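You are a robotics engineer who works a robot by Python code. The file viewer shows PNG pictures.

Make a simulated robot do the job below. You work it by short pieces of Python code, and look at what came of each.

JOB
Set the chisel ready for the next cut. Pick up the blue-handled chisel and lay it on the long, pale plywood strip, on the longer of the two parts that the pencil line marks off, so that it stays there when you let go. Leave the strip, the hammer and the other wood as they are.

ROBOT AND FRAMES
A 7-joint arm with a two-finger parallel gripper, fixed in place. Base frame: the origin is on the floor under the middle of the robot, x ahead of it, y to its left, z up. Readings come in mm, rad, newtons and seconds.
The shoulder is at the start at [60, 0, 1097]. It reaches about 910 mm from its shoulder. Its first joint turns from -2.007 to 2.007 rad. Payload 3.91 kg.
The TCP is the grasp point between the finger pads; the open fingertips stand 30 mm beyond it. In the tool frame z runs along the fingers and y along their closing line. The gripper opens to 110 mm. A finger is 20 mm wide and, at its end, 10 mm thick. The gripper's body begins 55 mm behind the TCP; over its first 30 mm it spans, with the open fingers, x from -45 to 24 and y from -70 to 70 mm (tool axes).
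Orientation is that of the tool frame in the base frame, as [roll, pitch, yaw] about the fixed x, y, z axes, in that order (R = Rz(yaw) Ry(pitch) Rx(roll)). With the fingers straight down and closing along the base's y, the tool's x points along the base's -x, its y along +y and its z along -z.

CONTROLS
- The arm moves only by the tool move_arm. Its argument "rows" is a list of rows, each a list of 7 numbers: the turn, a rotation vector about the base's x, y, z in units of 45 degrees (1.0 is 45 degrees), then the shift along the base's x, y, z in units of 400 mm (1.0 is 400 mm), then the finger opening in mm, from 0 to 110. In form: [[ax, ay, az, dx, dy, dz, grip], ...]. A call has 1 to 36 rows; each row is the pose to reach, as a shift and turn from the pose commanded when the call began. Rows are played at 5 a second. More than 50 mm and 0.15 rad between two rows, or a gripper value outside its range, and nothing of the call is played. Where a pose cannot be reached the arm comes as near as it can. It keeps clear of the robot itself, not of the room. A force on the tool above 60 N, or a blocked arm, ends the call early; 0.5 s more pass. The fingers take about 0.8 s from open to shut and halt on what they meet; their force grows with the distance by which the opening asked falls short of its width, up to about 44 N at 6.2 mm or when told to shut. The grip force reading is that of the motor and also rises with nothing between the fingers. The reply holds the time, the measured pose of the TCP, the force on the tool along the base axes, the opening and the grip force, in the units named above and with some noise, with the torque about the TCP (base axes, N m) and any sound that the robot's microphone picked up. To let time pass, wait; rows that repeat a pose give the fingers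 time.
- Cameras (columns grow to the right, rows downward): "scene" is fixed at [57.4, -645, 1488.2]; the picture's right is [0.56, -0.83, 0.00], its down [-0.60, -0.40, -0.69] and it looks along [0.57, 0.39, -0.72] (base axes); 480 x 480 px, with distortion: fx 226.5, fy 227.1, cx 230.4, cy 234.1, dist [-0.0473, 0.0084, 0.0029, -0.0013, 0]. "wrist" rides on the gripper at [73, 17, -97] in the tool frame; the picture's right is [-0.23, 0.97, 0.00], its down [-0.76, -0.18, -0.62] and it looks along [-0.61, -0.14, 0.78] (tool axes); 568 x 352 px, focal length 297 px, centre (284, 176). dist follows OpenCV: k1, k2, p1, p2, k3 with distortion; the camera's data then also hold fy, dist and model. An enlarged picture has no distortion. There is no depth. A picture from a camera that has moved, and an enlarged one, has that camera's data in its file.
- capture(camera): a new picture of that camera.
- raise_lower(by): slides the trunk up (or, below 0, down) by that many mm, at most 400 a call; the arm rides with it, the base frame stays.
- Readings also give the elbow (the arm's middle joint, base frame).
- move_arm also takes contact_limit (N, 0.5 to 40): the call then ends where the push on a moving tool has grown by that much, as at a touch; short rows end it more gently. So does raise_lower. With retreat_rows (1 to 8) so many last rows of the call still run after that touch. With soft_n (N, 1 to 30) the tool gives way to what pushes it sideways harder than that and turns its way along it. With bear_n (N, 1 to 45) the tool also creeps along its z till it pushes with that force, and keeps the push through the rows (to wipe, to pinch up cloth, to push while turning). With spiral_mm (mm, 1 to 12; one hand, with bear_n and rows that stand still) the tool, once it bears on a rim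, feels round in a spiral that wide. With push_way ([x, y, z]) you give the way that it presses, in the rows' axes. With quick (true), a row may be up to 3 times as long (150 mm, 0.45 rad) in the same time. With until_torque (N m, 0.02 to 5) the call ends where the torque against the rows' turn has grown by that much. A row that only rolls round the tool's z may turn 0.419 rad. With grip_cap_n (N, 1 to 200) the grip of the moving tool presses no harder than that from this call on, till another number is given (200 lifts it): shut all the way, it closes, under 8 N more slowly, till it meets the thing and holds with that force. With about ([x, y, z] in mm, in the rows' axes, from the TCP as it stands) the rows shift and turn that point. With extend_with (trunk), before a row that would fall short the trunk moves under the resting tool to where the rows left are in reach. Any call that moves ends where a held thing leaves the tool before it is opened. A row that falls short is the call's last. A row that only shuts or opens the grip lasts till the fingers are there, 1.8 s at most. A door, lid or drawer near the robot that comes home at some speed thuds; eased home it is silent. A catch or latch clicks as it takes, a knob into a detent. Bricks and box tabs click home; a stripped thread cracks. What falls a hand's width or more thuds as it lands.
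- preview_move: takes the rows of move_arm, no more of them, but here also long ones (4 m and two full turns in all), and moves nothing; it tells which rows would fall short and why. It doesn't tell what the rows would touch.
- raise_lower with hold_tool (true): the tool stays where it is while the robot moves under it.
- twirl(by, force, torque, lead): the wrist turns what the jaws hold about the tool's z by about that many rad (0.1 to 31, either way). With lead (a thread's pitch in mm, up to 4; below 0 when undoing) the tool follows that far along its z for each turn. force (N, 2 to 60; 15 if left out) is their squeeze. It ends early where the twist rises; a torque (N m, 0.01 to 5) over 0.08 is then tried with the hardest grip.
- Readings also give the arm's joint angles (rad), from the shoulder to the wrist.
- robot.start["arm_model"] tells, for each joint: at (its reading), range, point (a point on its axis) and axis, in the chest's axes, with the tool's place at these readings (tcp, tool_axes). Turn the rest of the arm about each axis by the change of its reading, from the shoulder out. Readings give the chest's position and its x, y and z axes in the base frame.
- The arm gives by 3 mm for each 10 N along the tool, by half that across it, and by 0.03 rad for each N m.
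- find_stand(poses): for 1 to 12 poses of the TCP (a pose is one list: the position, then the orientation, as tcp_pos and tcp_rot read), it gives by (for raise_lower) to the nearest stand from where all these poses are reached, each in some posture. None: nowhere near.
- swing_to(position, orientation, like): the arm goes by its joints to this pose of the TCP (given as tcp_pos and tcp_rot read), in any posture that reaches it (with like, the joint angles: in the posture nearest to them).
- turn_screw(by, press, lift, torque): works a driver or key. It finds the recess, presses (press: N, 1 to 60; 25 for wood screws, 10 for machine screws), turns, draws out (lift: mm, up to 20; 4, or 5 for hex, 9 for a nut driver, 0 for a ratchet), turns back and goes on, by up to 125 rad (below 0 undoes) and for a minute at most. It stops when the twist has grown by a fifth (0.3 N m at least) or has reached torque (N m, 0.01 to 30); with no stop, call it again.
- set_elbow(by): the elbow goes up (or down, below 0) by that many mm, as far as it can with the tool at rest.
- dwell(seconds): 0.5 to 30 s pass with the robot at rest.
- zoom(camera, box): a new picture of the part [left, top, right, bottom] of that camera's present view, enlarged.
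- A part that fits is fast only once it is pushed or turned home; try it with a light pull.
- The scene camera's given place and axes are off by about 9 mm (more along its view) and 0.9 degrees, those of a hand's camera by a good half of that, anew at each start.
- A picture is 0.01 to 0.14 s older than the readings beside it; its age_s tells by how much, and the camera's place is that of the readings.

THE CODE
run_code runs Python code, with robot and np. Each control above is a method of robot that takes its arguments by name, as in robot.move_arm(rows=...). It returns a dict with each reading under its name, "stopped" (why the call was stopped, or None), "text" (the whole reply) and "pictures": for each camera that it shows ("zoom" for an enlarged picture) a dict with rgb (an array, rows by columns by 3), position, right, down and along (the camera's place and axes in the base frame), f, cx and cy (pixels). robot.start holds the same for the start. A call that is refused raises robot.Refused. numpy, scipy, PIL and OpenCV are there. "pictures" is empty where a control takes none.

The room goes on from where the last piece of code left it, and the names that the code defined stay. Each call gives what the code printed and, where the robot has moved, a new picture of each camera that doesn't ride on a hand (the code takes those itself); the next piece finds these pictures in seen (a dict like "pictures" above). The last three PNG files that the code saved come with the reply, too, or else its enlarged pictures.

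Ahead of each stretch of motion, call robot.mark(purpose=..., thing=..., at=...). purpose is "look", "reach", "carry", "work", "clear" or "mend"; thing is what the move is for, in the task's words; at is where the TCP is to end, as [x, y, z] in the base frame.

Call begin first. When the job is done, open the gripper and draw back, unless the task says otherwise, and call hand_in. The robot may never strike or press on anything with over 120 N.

Request:
begin()

```text
The code runs in /workdir/runs/start0.
time_s: 0.0
tcp_pos: [413.4, 304.8, 1016.7]
tcp_rot: [-3.141, 0.0, -3.141]
wrist_force: [-0.1, 0.5, 0.3]
ft_torque: [-0.03, 0.02, 0.02]
width: 110.1
finger_force: 0.0
joint angles: [-0.703, 0.508, 0.012, 1.857, -0.009, 0.777, 0.721]
elbow: [229.0, 143.7, 1418.2]
trunk travel left (down, up): [-682.0, 308.0]
chest position: [0.2, -0.1, 1096.8]
chest axes: [[1.0, 0.0, -0.0002], [0.0, 1.0, -0.0001], [0.0002, 0.0001, 1.0]]
at 0 s; pictures: scene
```

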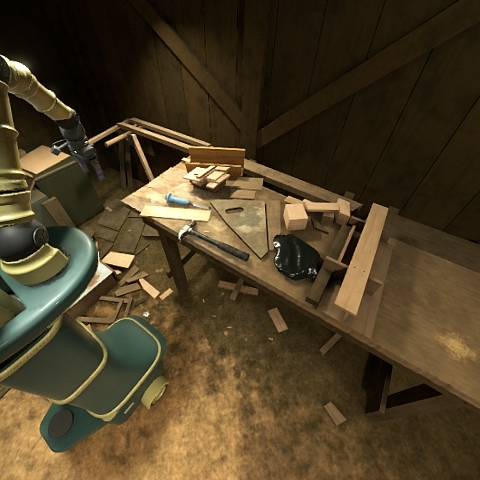

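```python
from PIL import Image
import cv2
print(robot.start.keys())
for k,v in robot.start.items():
    if k not in('pictures',): print(k,v)
z=robot.zoom(camera="scene",box=[130,160,250,280])
p=z['pictures']['zoom']
print({k:v for k,v in p.items() if k!='rgb'},p['rgb'].shape)
Z1=p
Image.fromarray(p['rgb']).resize((960,960),Image.LANCZOS).save('z1.png')
z=robot.zoom(camera="scene",box=[135,165,215,245])
p=z['pictures']['zoom'];Z2=p
Image.fromarray(p['rgb']).resize((960,960),Image.LANCZOS).save('z2.png')
w=robot.capture(camera='wrist')['pictures']['wrist'];W0=w
print({k:v for k,v in w.items() if k!='rgb'})
Image.fromarray(w['rgb']).save('w0.png')
```

```text
dict_keys(['stopped', 'text', 'time_s', 'tcp_pos', 'tcp_rot', 'wrist_force', 'ft_torque', 'width', 'finger_force', 'joint angles', 'elbow', 'trunk travel left (down, up)', 'chest position', 'chest axes', 'pictures', 'arm_model'])
stopped None
text time_s: 0.0
tcp_pos: [413.4, 304.8, 1016.7]
tcp_rot: [-3.141, 0.0, -3.141]
wrist_force: [-0.1, 0.5, 0.3]
ft_torque: [-0.03, 0.02, 0.02]
width: 110.1
finger_force: 0.0
joint angles: [-0.703, 0.508, 0.012, 1.857, -0.009, 0.777, 0.721]
elbow: [229.0, 143.7, 1418.2]
trunk travel left (down, up): [-682.0, 308.0]
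chest position: [0.2, -0.1, 1096.8]
chest axes: [[1.0, 0.0, -0.0002], [0.0, 1.0, -0.0001], [0.0002, 0.0001, 1.0]]
time_s 0.0
tcp_pos [413.4, 304.8, 1016.7]
tcp_rot [-3.141, 0.0, -3.141]
wrist_force [-0.1, 0.5, 0.3]
ft_torque [-0.03, 0.02, 0.02]
width 110.1
finger_force 0.0
joint angles [-0.703, 0.508, 0.012, 1.857, -0.009, 0.777, 0.721]
elbow [229.0, 143.7, 1418.2]
trunk travel left (down, up) [-682.0, 308.0]
chest position [0.2, -0.1, 1096.8]
chest axes [[1.0, 0.0, -0.0002], [0.0, 1.0, -0.0001], [0.0002, 0.0001, 1.0]]
arm_model {'at': [-0.70267, 0.50789, 0.01257, 1.85668, -0.0089, 0.77685, 0.72012], 'range': [[-1.95477, 1.95477], [-0.31416, 2.70526], [-2.56563, 2.56563], [0.03491, 2.56563], [-2.86234, 2.86234], [-2.00713, 2.00713], [-3.00197, 3.00197]], 'point': [[59.8, -0.1, -99.8], [59.8, -0.1, 0.2], [103.1, 36.5, 102.1], [228.7, 143.5, 321.5], [301.6, 207.0, 276.7], [413.2, 304.9, 125.7], [413.3, 304.9, 55.7]], 'axis': [[0.0002, 0.0001, -1.0], [-0.6463, 0.7631, 0.0], [0.371, 0.3142, 0.8739], [-0.6546, 0.756, 0.0061], [0.5273, 0.4623, -0.7129], [-0.6594, 0.7518, -0.0002], [0.0004, 0.0, -1.0]], 'slides': [False, False, False, False, False, False, False], 'tcp': [413.3, 304.9, -79.3], 'tool_axes': [[-1.0, 0.0, -0.0004], [0.0, 1.0, 0.0], [0.0004, 0.0, -1.0]]}
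{'position': array([  57.4, -645. , 1488.2]), 'right': array([ 0.5606, -0.8281,  0.    ]), 'down': array([-0.5974, -0.4045, -0.6924]), 'along': array([ 0.5734,  0.3882, -0.7215]), 'f': 894.6, 'cx': 401.7, 'cy': 297.5, 'age_s': 0.1} (480, 480, 3)
{'position': array([ 340. ,  322.4, 1114.5]), 'right': array([2.293e-01, 9.733e-01, 2.000e-04]), 'down': array([ 0.761 , -0.1794,  0.6235]), 'along': array([ 0.6069, -0.1429, -0.7819]), 'f': 296.6, 'cx': 284.0, 'cy': 176.0, 'age_s': 0.048}
at 0 s; pictures: z1.png, z2.png, w0.png
```

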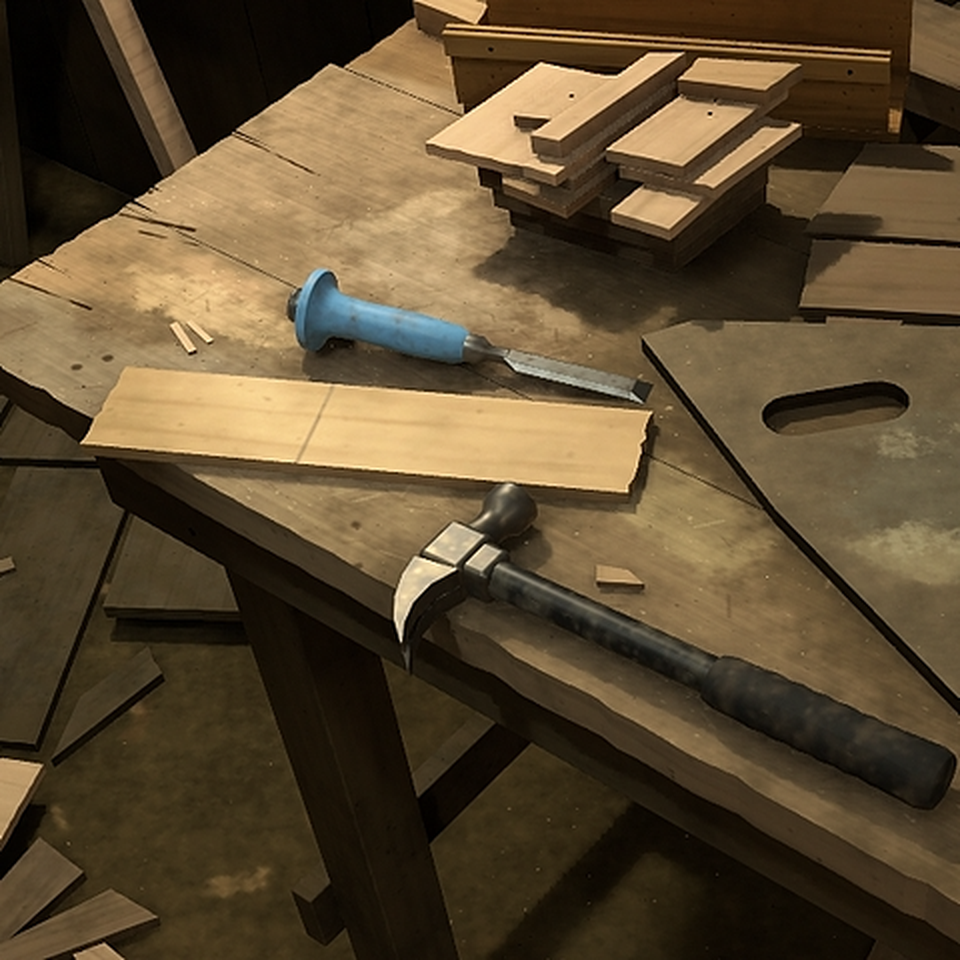

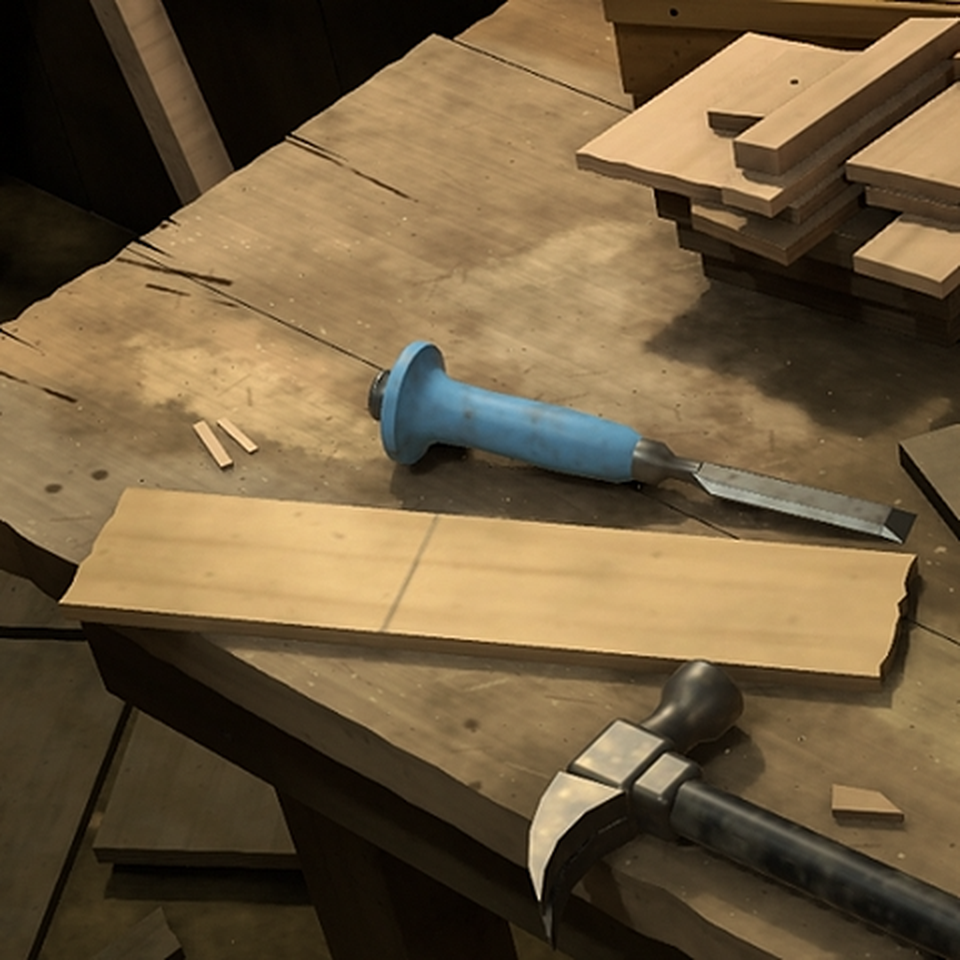

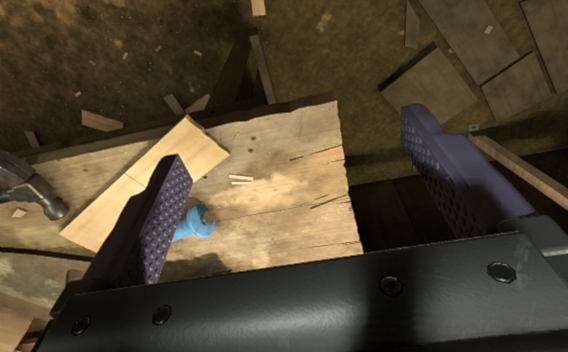

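```python
def zm(cam,box,name,size=960):
    p=robot.zoom(camera=cam,box=box)['pictures']['zoom']
    h,w=p['rgb'].shape[:2]
    s=size/max(h,w); p['s']=s
    Image.fromarray(p['rgb']).resize((round(w*s),round(h*s)),Image.LANCZOS).save(name)
    print(name,p['rgb'].shape,{k:v for k,v in p.items() if k!='rgb'})
    return p
Z1['s']=2;Z2['s']=2
WZ1=zm('wrist',[40,95,270,265],'wz1.png',1136)
Z3=zm('scene',[160,183,215,223],'z3.png',1200)
WZ2=zm('wrist',[180,85,380,265],'wz2.png',1136)
```

```text
wz1.png (352, 568, 3) {'position': array([ 340. ,  322.4, 1114.5]), 'right': array([2.293e-01, 9.733e-01, 2.000e-04]), 'down': array([ 0.761 , -0.1794,  0.6235]), 'along': array([ 0.6069, -0.1429, -0.7819]), 'f': 614.0, 'cx': 551.1, 'cy': 167.7, 'age_s': 0.048, 's': 2.0}
z3.png (480, 480, 3) {'position': array([  57.4, -645. , 1488.2]), 'right': array([ 0.5606, -0.8281,  0.    ]), 'down': array([-0.5974, -0.4045, -0.6924]), 'along': array([ 0.5734,  0.3882, -0.7215]), 'f': 1961.3, 'cx': 613.3, 'cy': 510.7, 'age_s': 0.1, 's': 2.5}
wz2.png (352, 568, 3) {'position': array([ 340. ,  322.4, 1114.5]), 'right': array([2.293e-01, 9.733e-01, 2.000e-04]), 'down': array([ 0.761 , -0.1794,  0.6235]), 'along': array([ 0.6069, -0.1429, -0.7819]), 'f': 579.9, 'cx': 291.8, 'cy': 178.0, 'age_s': 0.048, 's': 2.0}
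at 0 s; pictures: wz1.png, z3.png, wz2.png
```

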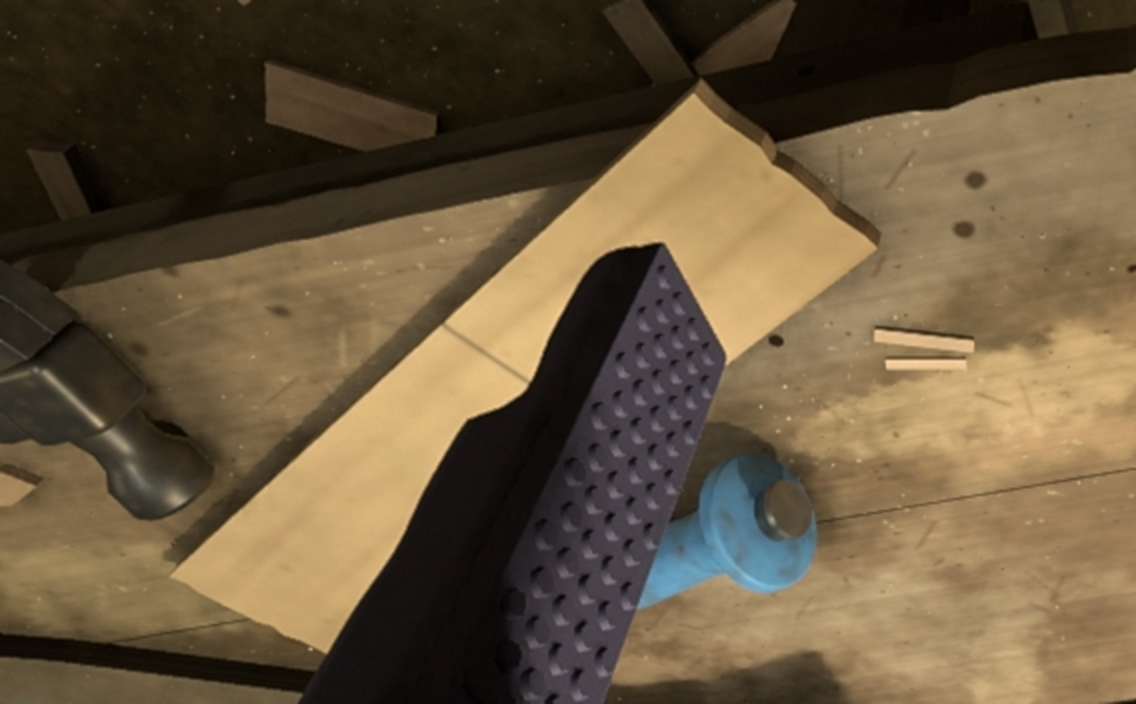

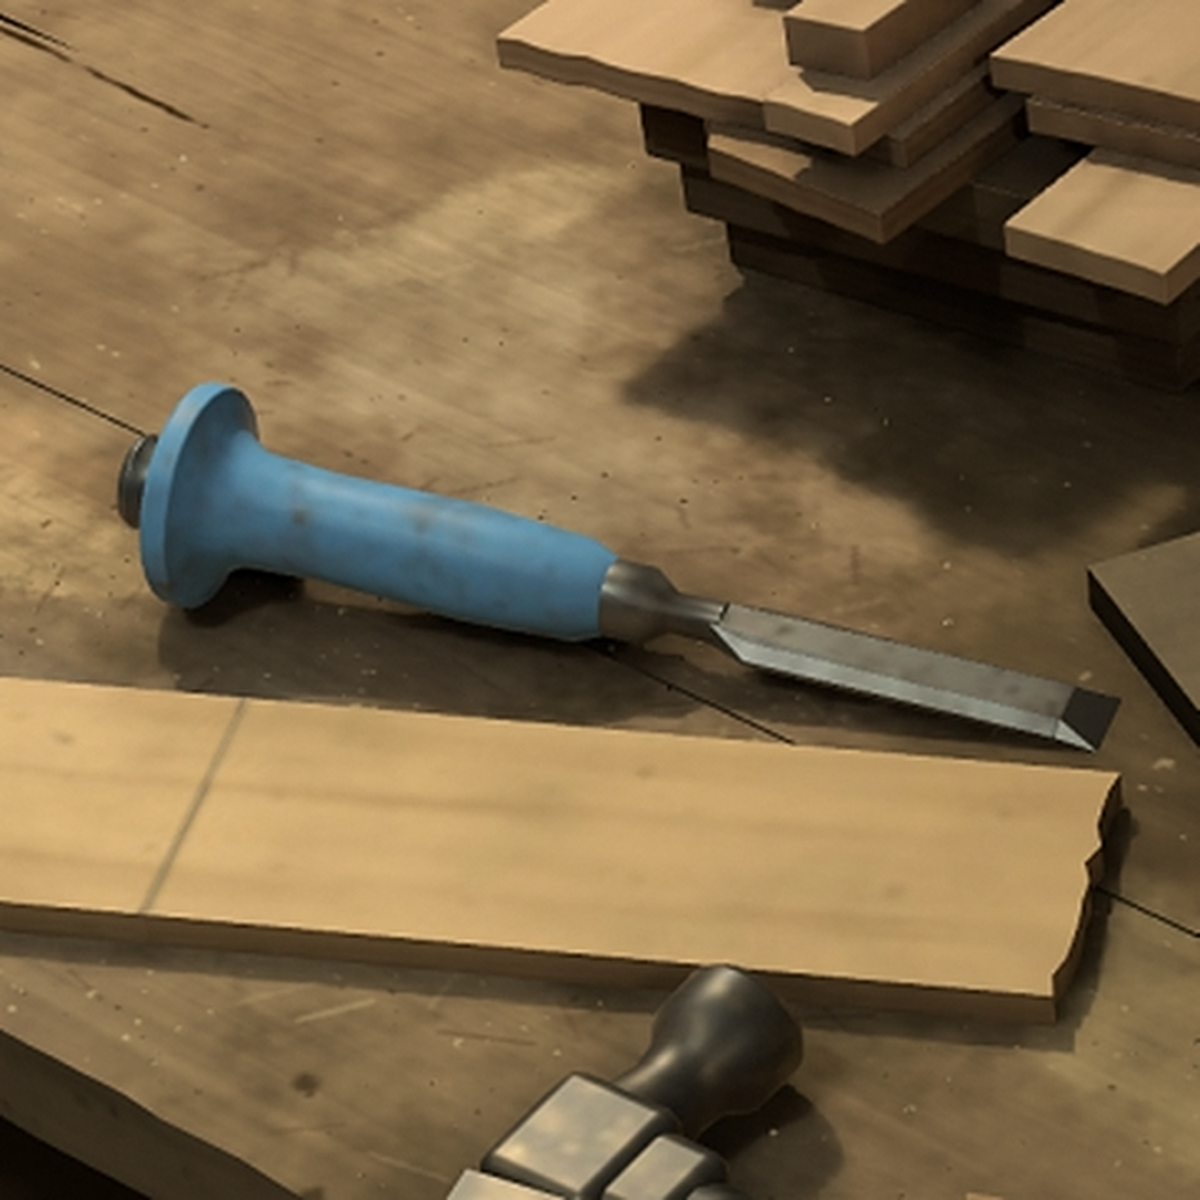

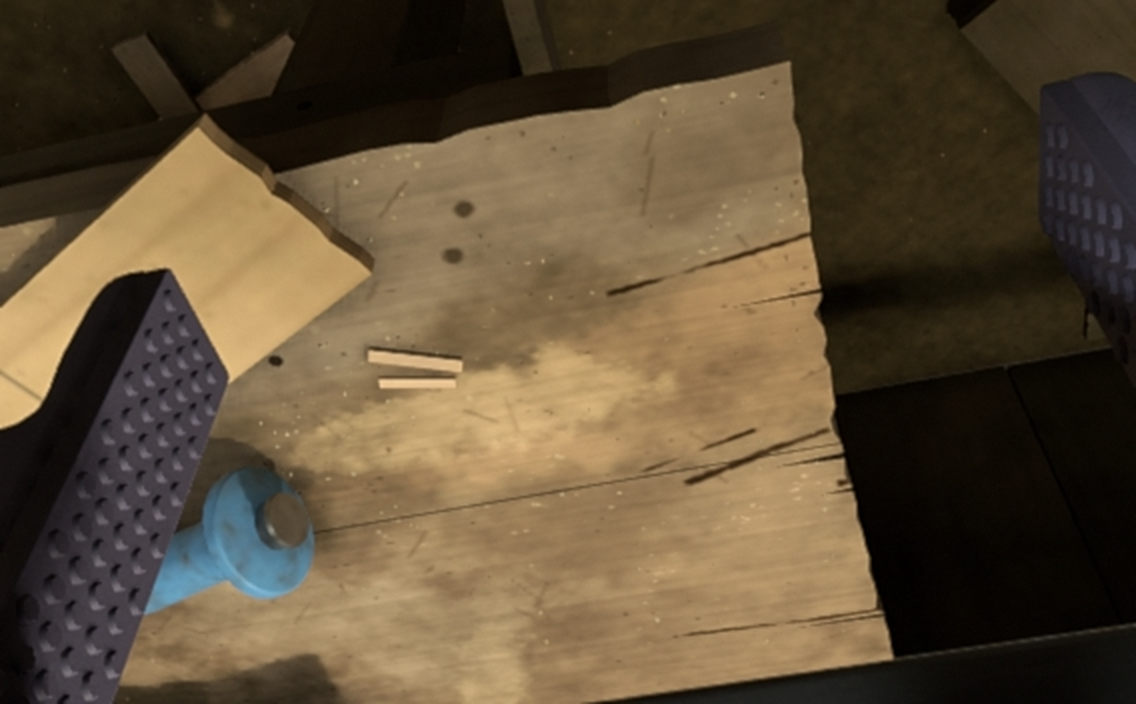

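```python
def ray(p,u,v):
    s=p.get('s',1)
    x=((u+0.5)/s-0.5-p['cx'])/p['f']; y=((v+0.5)/s-0.5-p['cy'])/p['f']
    d=p['along']+x*p['right']+y*p['down']
    return np.array(p['position'],float),d/np.linalg.norm(d)
def tri(*obs):
    A=np.zeros((3,3));b=np.zeros(3);rs=[ray(*o) for o in obs]
    for o,d in rs:
        M=np.eye(3)-np.outer(d,d);A+=M;b+=M@o
    X=np.linalg.solve(A,b)
    return X.round(1),[round(float(np.linalg.norm(np.cross(X-o,d))),1) for o,d in rs]
def onz(p,u,v,z):
    o,d=ray(p,u,v);return (o+d*(z-o[2])/d[2]).round(1)
def proj(p,X):
    d=np.array(X,float)-p['position'];s=p.get('s',1)
    return np.array([(p['cx']+p['f']*(d@p['right'])/(d@p['along'])+.5)*s-.5,(p['cy']+p['f']*(d@p['down'])/(d@p['along'])+.5)*s-.5])
C={'NL':((60,602),(696,93)),'FL':((125,489),(877,247)),'NR':((881,678),(170,576)),'lineN':((383,630),(444,324)),'s1':((53,488),(975,180)),'s2':((99,475),(963,229)),'s3':((471,723),(278,311)),
'chip1a':((198,423),(973,345)),'chip1b':((227,464),(875,336)),'chip2a':((222,420),(965,365)),'chip2b':((253,449),(886,365))}
for k,(a,b) in C.items(): print(k,tri((Z2,*a),(WZ1,*b)))
```

```text
NL (array([481.3, 163.6, 780.5]), [0.9, 0.9])
FL (array([545.5, 197.8, 780.6]), [0.2, 0.2])
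NR (array([ 629.8, -136.2,  783.6]), [1.2, 1.2])
lineN (array([540.9,  43. , 782.6]), [0.2, 0.2])
s1 (array([534.4, 234.1, 771.3]), [0.5, 0.5])
s2 (array([551.4, 224.7, 771.5]), [0.3, 0.3])
s3 (array([526.8, -16.2, 775.2]), [0.0, 0.0])
chip1a (array([597.9, 214.2, 774.1]), [0.2, 0.2])
chip1b (array([585.1, 181.9, 774.7]), [0.1, 0.1])
chip2a (array([606.3, 208.4, 773.3]), [0.2, 0.2])
chip2b (array([598.9, 181. , 774.3]), [0.2, 0.2])
at 0 s; pictures: none, as the robot has not moved
```

```python
for k,a in {'NL':(60,602),'FL':(125,489),'NR':(881,678),'FR':(916,555),'lineN':(383,630),'lineF':(438,515)}.items(): print(k,onz(Z2,*a,782.5))
print('cap',tri((Z3,128,481),(WZ1,788,509)))
print('flange',tri((Z3,192,495),(WZ1,758,523)))
for z in (774,777,780):
    print(z,'tip',onz(Z3,1120,699,z),onz(Z3,1096,750,z))
for z in (785,790,795,800):
    print(z,'ferrule',onz(Z3,610,598,z),'mid',onz(Z3,430,552,z),'neck',onz(Z3,290,519,z),'flange',onz(Z3,192,495,z))
d=np.linalg.norm(onz(Z3,430,552,793)-Z3['position']); depth=(onz(Z3,430,552,793)-Z3['position'])@Z3['along']
print(d,depth, 'mm/px',depth/Z3['f']/2.5)
Z4=zm('scene',[160,185,200,215],'z4.png',1200)
WZ3=zm('wrist',[160,195,230,245],'wz3.png',1136)
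```

```text
NL [481.2 161.6 782.5]
FL [543.9 195.4 782.5]
NR [ 629.1 -136.   782.5]
FR [ 694.8 -102.7  782.5]
lineN [541.2  43.2 782.5]
lineF [604.6  75.6 782.5]
cap (array([633.3, 134.9, 802.1]), [1.3, 1.3])
flange (array([638.9, 120.4, 800.8]), [1.3, 1.3])
774 tip [723.3 -80.3 774. ] [706.  -86.8 774. ]
777 tip [720.5 -82.7 777. ] [703.3 -89.1 777. ]
780 tip [717.7 -85.1 780. ] [700.6 -91.5 780. ]
785 ferrule [676.3  29.8 785. ] mid [665.8  75.8 785. ] neck [656.7 111.4 785. ] flange [650.5 136.9 785. ]
790 ferrule [671.9  25.  790. ] mid [661.4  70.6 790. ] neck [652.4 106.  790. ] flange [646.2 131.4 790. ]
795 ferrule [667.5  20.2 795. ] mid [657.1  65.5 795. ] neck [648.1 100.6 795. ] flange [642.  125.8 795. ]
800 ferrule [663.1  15.4 800. ] mid [652.8  60.4 800. ] neck [643.9  95.3 800. ] flange [637.8 120.2 800. ]
1163.144036652383 1123.11822 mm/px 0.2290558751848264
z4.png (480, 480, 3) {'position': array([  57.4, -645. , 1488.2]), 'right': array([ 0.5606, -0.8281,  0.    ]), 'down': array([-0.5974, -0.4045, -0.6924]), 'along': array([ 0.5734,  0.3882, -0.7215]), 'f': 2691.8, 'cx': 841.8, 'cy': 646.8, 'age_s': 0.1, 's': 2.5}
wz3.png (352, 568, 3) {'position': array([ 340. ,  322.4, 1114.5]), 'right': array([2.293e-01, 9.733e-01, 2.000e-04]), 'down': array([ 0.761 , -0.1794,  0.6235]), 'along': array([ 0.6069, -0.1429, -0.7819]), 'f': 2087.7, 'cx': 910.6, 'cy': -133.8, 'age_s': 0.048, 's': 2.0}
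at 0 s; pictures: z4.png, wz3.png
```

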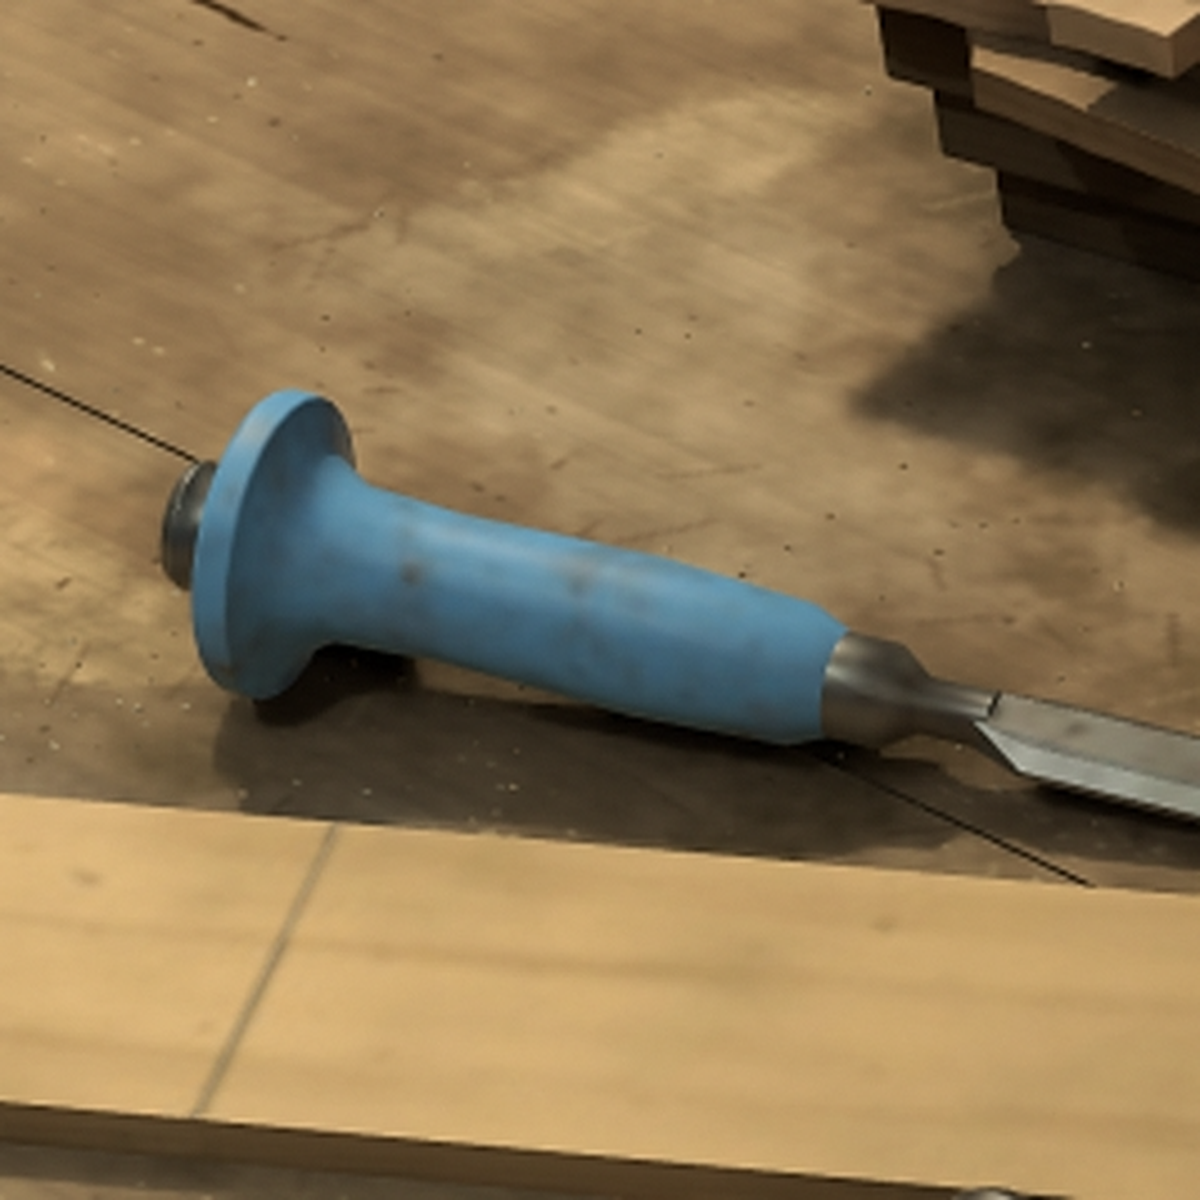

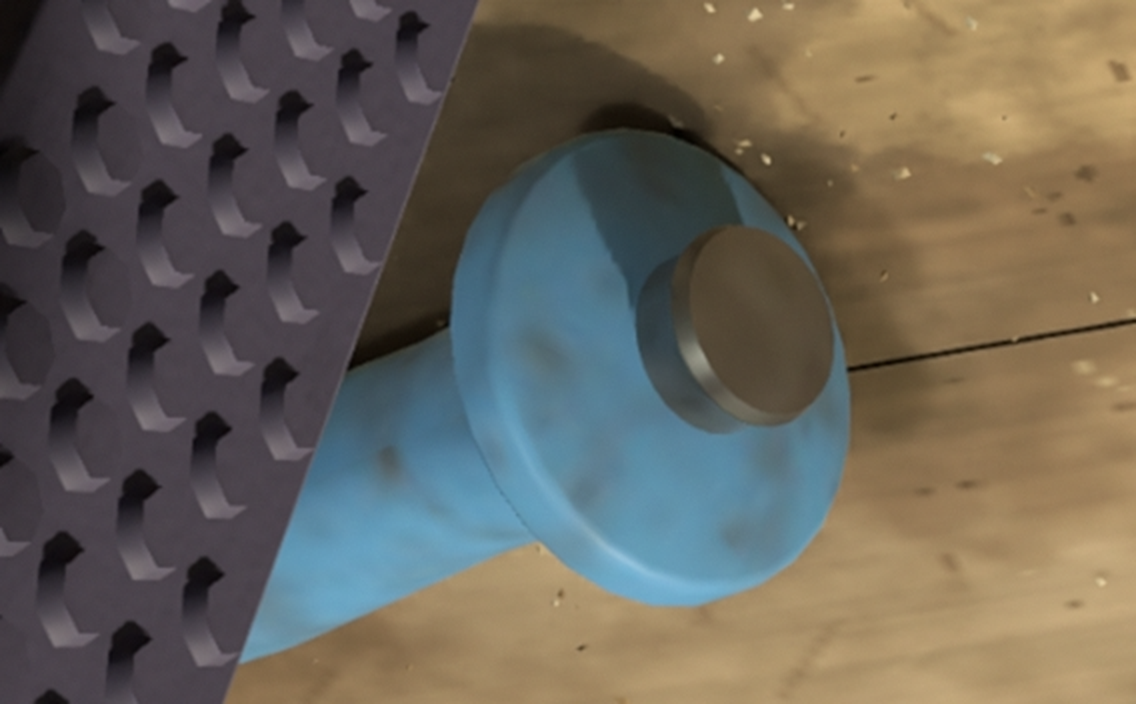

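```python
from scipy.spatial.transform import Rotation as Rot
print('board',onz(Z1,642,338,785),onz(Z1,770,500,785),onz(Z1,958,712,785))
print('stack base',onz(Z2,706,278,774),'over',[onz(Z2,577,152,z) for z in (820,835,850)])
print('hammer face',tri((Z2,706,695),(WZ1,165,485)))
cmd={'p':np.array([413.4,304.8,1016.7]),'R':Rot.from_euler('xyz',robot.start['tcp_rot']),'g':110.}
def Rdown(deg): return Rot.from_euler('z',deg,degrees=True)*Rot.from_euler('xyz',[np.pi,0,np.pi])
def mkrows(poses):
    return [list(map(float,np.r_[(R*cmd['R'].inv()).as_rotvec()/(np.pi/4),(np.array(p)-cmd['p'])/400,g])) for p,R,g in poses]
def line(p,R,g,n):
    rv=(R*cmd['R'].inv()).as_rotvec();out=[]
    for i in range(1,n+1):
        s=0.5-0.5*np.cos(np.pi*i/n)
        out.append((cmd['p']+s*(np.array(p)-cmd['p']),Rot.from_rotvec(rv*s)*cmd['R'],cmd['g']+s*(g-cmd['g'])))
    return out
def play(poses,**kw):
    r=robot.move_arm(rows=mkrows(poses),**kw)
    p,R,g=poses[-1]
    if r['stopped']: cmd.update(p=np.array(r['tcp_pos']),R=Rot.from_euler('xyz',r['tcp_rot']),g=g)
    else: cmd.update(p=np.array(p,float),R=R,g=g)
    print(r['text']);return r
P=line([664,48,875],Rdown(-69.8),54,15)
print(robot.preview_move(rows=mkrows(P+[([664,48,808],Rdown(-69.8),54),([612,-18,818],Rdown(-63.4),54)]))['text'])
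```

```text
board [745.7 -55.5 785. ] [ 668.3 -207.9  785. ] [ 592.  -378.5  785. ]
stack base [804.2 103.4 774. ] over [array([799.1, 168.9, 820. ]), array([782.5, 150.7, 835. ]), array([765.8, 132.4, 850. ])]
hammer face (array([578.8, -92.6, 791. ]), [1.0, 1.0])
every row is in reach
at 0 s; pictures: scene
```

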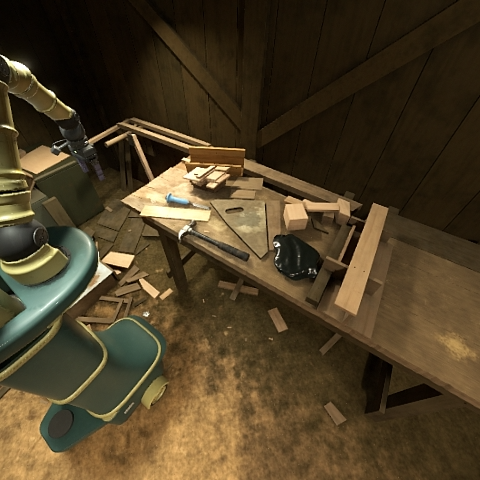

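```python
robot.mark(purpose="reach",thing="blue-handled chisel",at=[664,48,808])
r=play(P)
W1=robot.capture(camera='wrist')['pictures']['wrist'];W1['s']=2.5
Image.fromarray(W1['rgb']).resize((1420,880),Image.LANCZOS).save('w1.png')
print({k:v for k,v in W1.items() if k!='rgb'})
Z5=zm('scene',[145,155,220,230],'z5.png',1200)
```

```text
time_s: 3.6
tcp_pos: [665.0, 46.6, 875.4]
tcp_rot: [-3.14, -0.003, 1.924]
wrist_force: [0.2, 0.8, 0.1]
ft_torque: [0.02, 0.01, 0.01]
width: 53.6
finger_force: 0.1
joint angles: [-0.215, 1.045, -0.258, 1.286, 0.302, 0.85, 1.096]
elbow: [408.2, 66.9, 1261.5]
joints allow a turn about the tool's z of: [2.269, -4.887]
trunk travel left (down, up): [-682.0, 308.0]
chest position: [0.3, -0.2, 1096.8]
chest axes: [[1.0, 0.0, -0.0003], [0.0, 1.0, 0.0], [0.0003, 0.0, 1.0]]
{'position': array([656.2, 120. , 972.5]), 'right': array([ 0.9921,  0.1253, -0.0041]), 'down': array([ 0.1008, -0.7779,  0.6204]), 'along': array([ 0.0745, -0.6159, -0.7843]), 'f': 296.6, 'cx': 284.0, 'cy': 176.0, 'age_s': 0.021, 's': 2.5}
z5.png (480, 480, 3) {'position': array([  57.4, -645. , 1488.2]), 'right': array([ 0.5606, -0.8281,  0.    ]), 'down': array([-0.5974, -0.4045, -0.6924]), 'along': array([ 0.5734,  0.3882, -0.7215]), 'f': 1429.8, 'cx': 545.5, 'cy': 505.8, 'age_s': 0.074, 's': 2.5}
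at 4 s; pictures: scene, w1.png, z5.png
```

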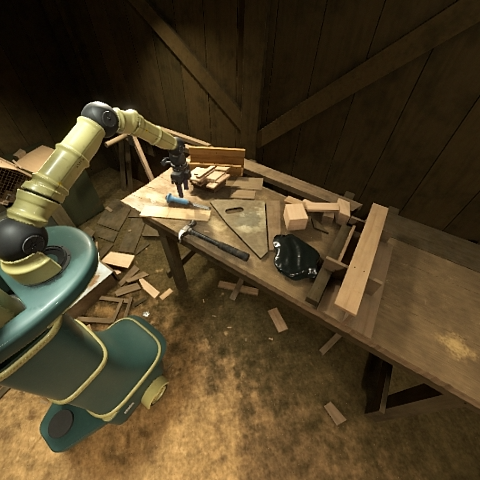

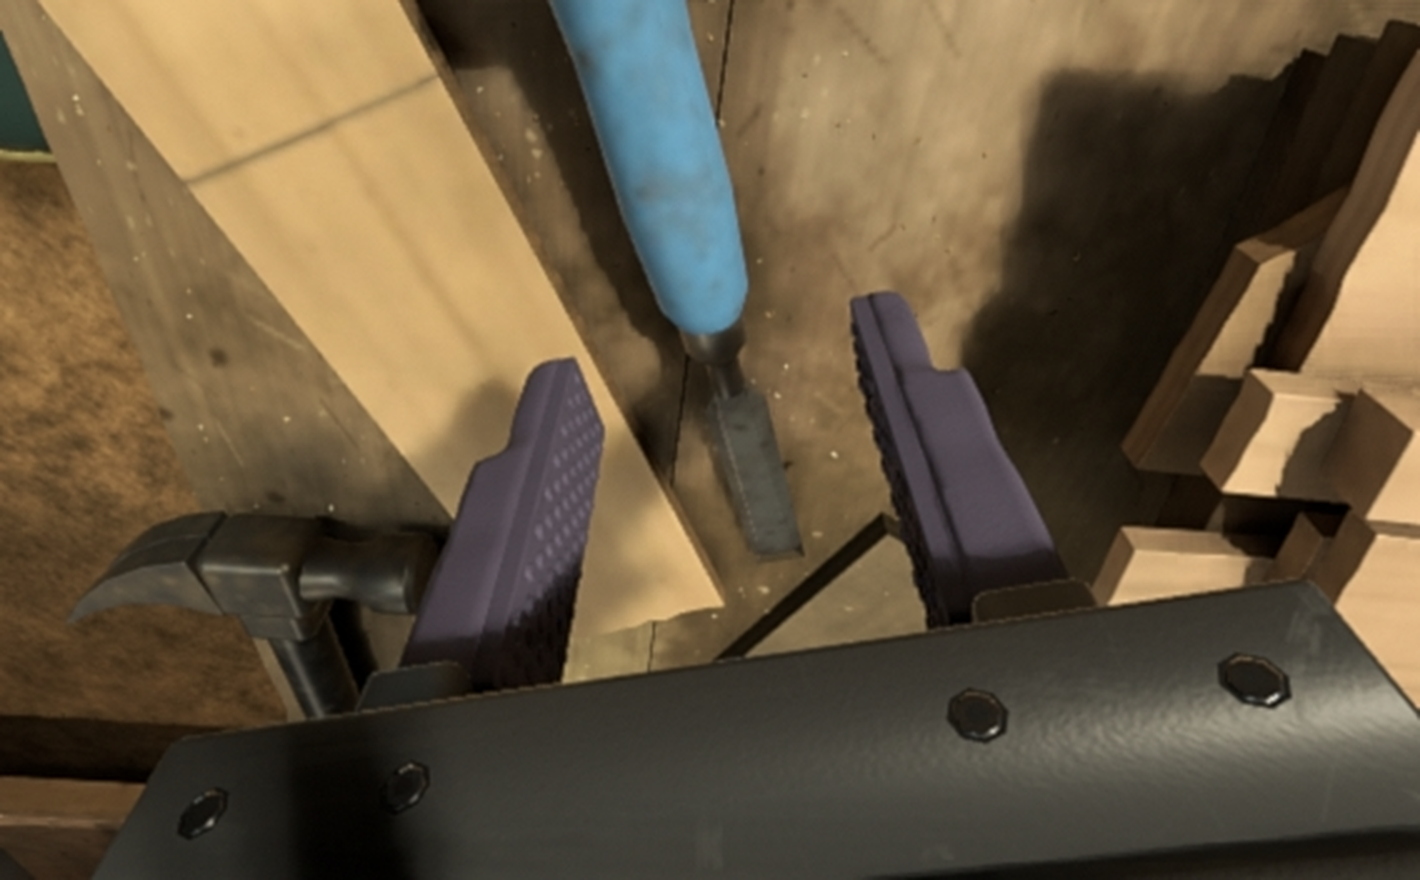

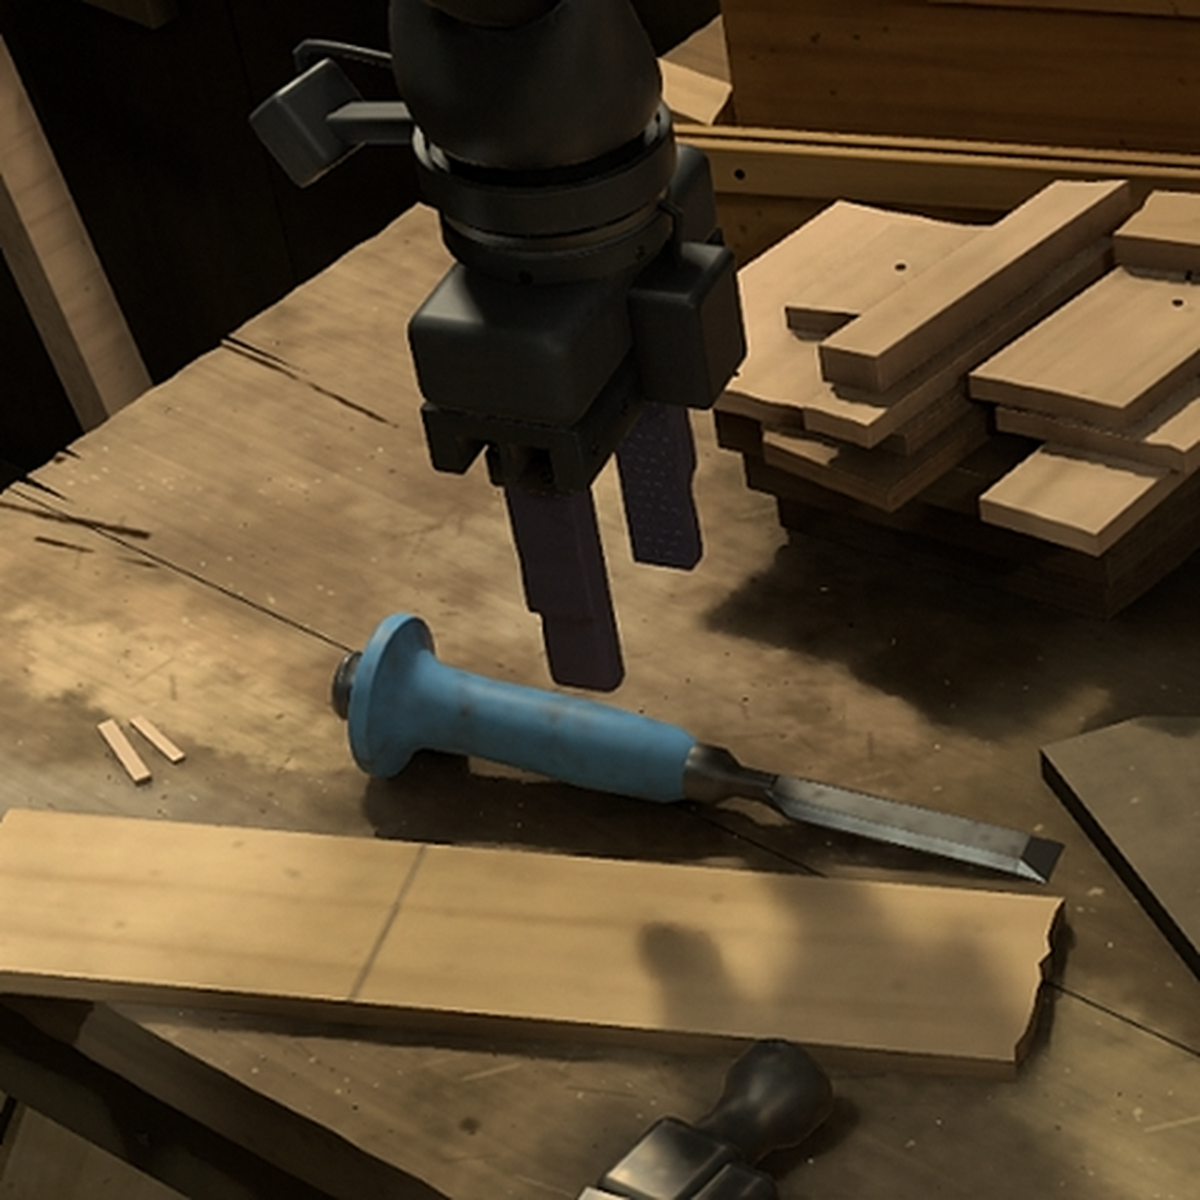

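```python
R1=r
WZ4=zm('wrist',[50,0,350,186],'wz4.png',1420)
WZ5=zm('wrist',[190,105,430,265],'wz5.png',1420)
print('lineN',tri((Z2,383,630),(WZ1,444,324),(W1,188,183)),tri((WZ1,444,324),(W1,188,183)))
print('s3',tri((Z2,471,723),(WZ1,278,311),(W1,218,357)),tri((WZ1,278,311),(W1,218,357)))
print('lineF',tri((Z2,438,515),(W1,438,75)))
print('FR',tri((Z2,916,555),(W1,724,605)))
Rm=Rot.from_euler('xyz',r['tcp_rot'])
for sx in(-10,10):
  for sy in (-26.8,26.8):
    X=np.array(r['tcp_pos'])+Rm.apply([sx,sy,30]);print(sx,sy,proj(W1,X).round(),proj(Z5,X).round())
Z6=zm('scene',[165,170,205,210],'z6.png',1200)
```

```text
wz4.png (352, 568, 3) {'position': array([656.2, 120. , 972.5]), 'right': array([ 0.9921,  0.1253, -0.0041]), 'down': array([ 0.1008, -0.7779,  0.6204]), 'along': array([ 0.0745, -0.6159, -0.7843]), 'f': 561.2, 'cx': 443.0, 'cy': 333.1, 'age_s': 0.021, 's': 2.5}
wz5.png (352, 568, 3) {'position': array([656.2, 120. , 972.5]), 'right': array([ 0.9921,  0.1253, -0.0041]), 'down': array([ 0.1008, -0.7779,  0.6204]), 'along': array([ 0.0745, -0.6159, -0.7843]), 'f': 652.4, 'cx': 226.8, 'cy': 156.2, 'age_s': 0.021, 's': 2.5}
lineN (array([537.7,  41.7, 786.6]), [2.3, 4.0, 4.1]) (array([537. ,  44. , 789.1]), [3.6, 3.6])
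s3 (array([524.4, -16.8, 778.4]), [1.9, 3.2, 3.4]) (array([524. , -14. , 781.2]), [2.8, 2.8])
lineF (array([599.7,  71.7, 787.4]), [1.6, 1.6])
FR (array([ 689.8, -106.2,  786.9]), [0.8, 0.8])
-10 -26.8 [597. 400.] [593. 668.]
-10 26.8 [853. 350.] [661. 566.]
10 -26.8 [564. 317.] [530. 658.]
10 26.8 [841. 259.] [600. 557.]
z6.png (480, 480, 3) {'position': array([  57.4, -645. , 1488.2]), 'right': array([ 0.5606, -0.8281,  0.    ]), 'down': array([-0.5974, -0.4045, -0.6924]), 'along': array([ 0.5734,  0.3882, -0.7215]), 'f': 2685.7, 'cx': 781.5, 'cy': 765.3, 'age_s': 0.074, 's': 2.5}
at 4 s; pictures: wz4.png, wz5.png, z6.png
```

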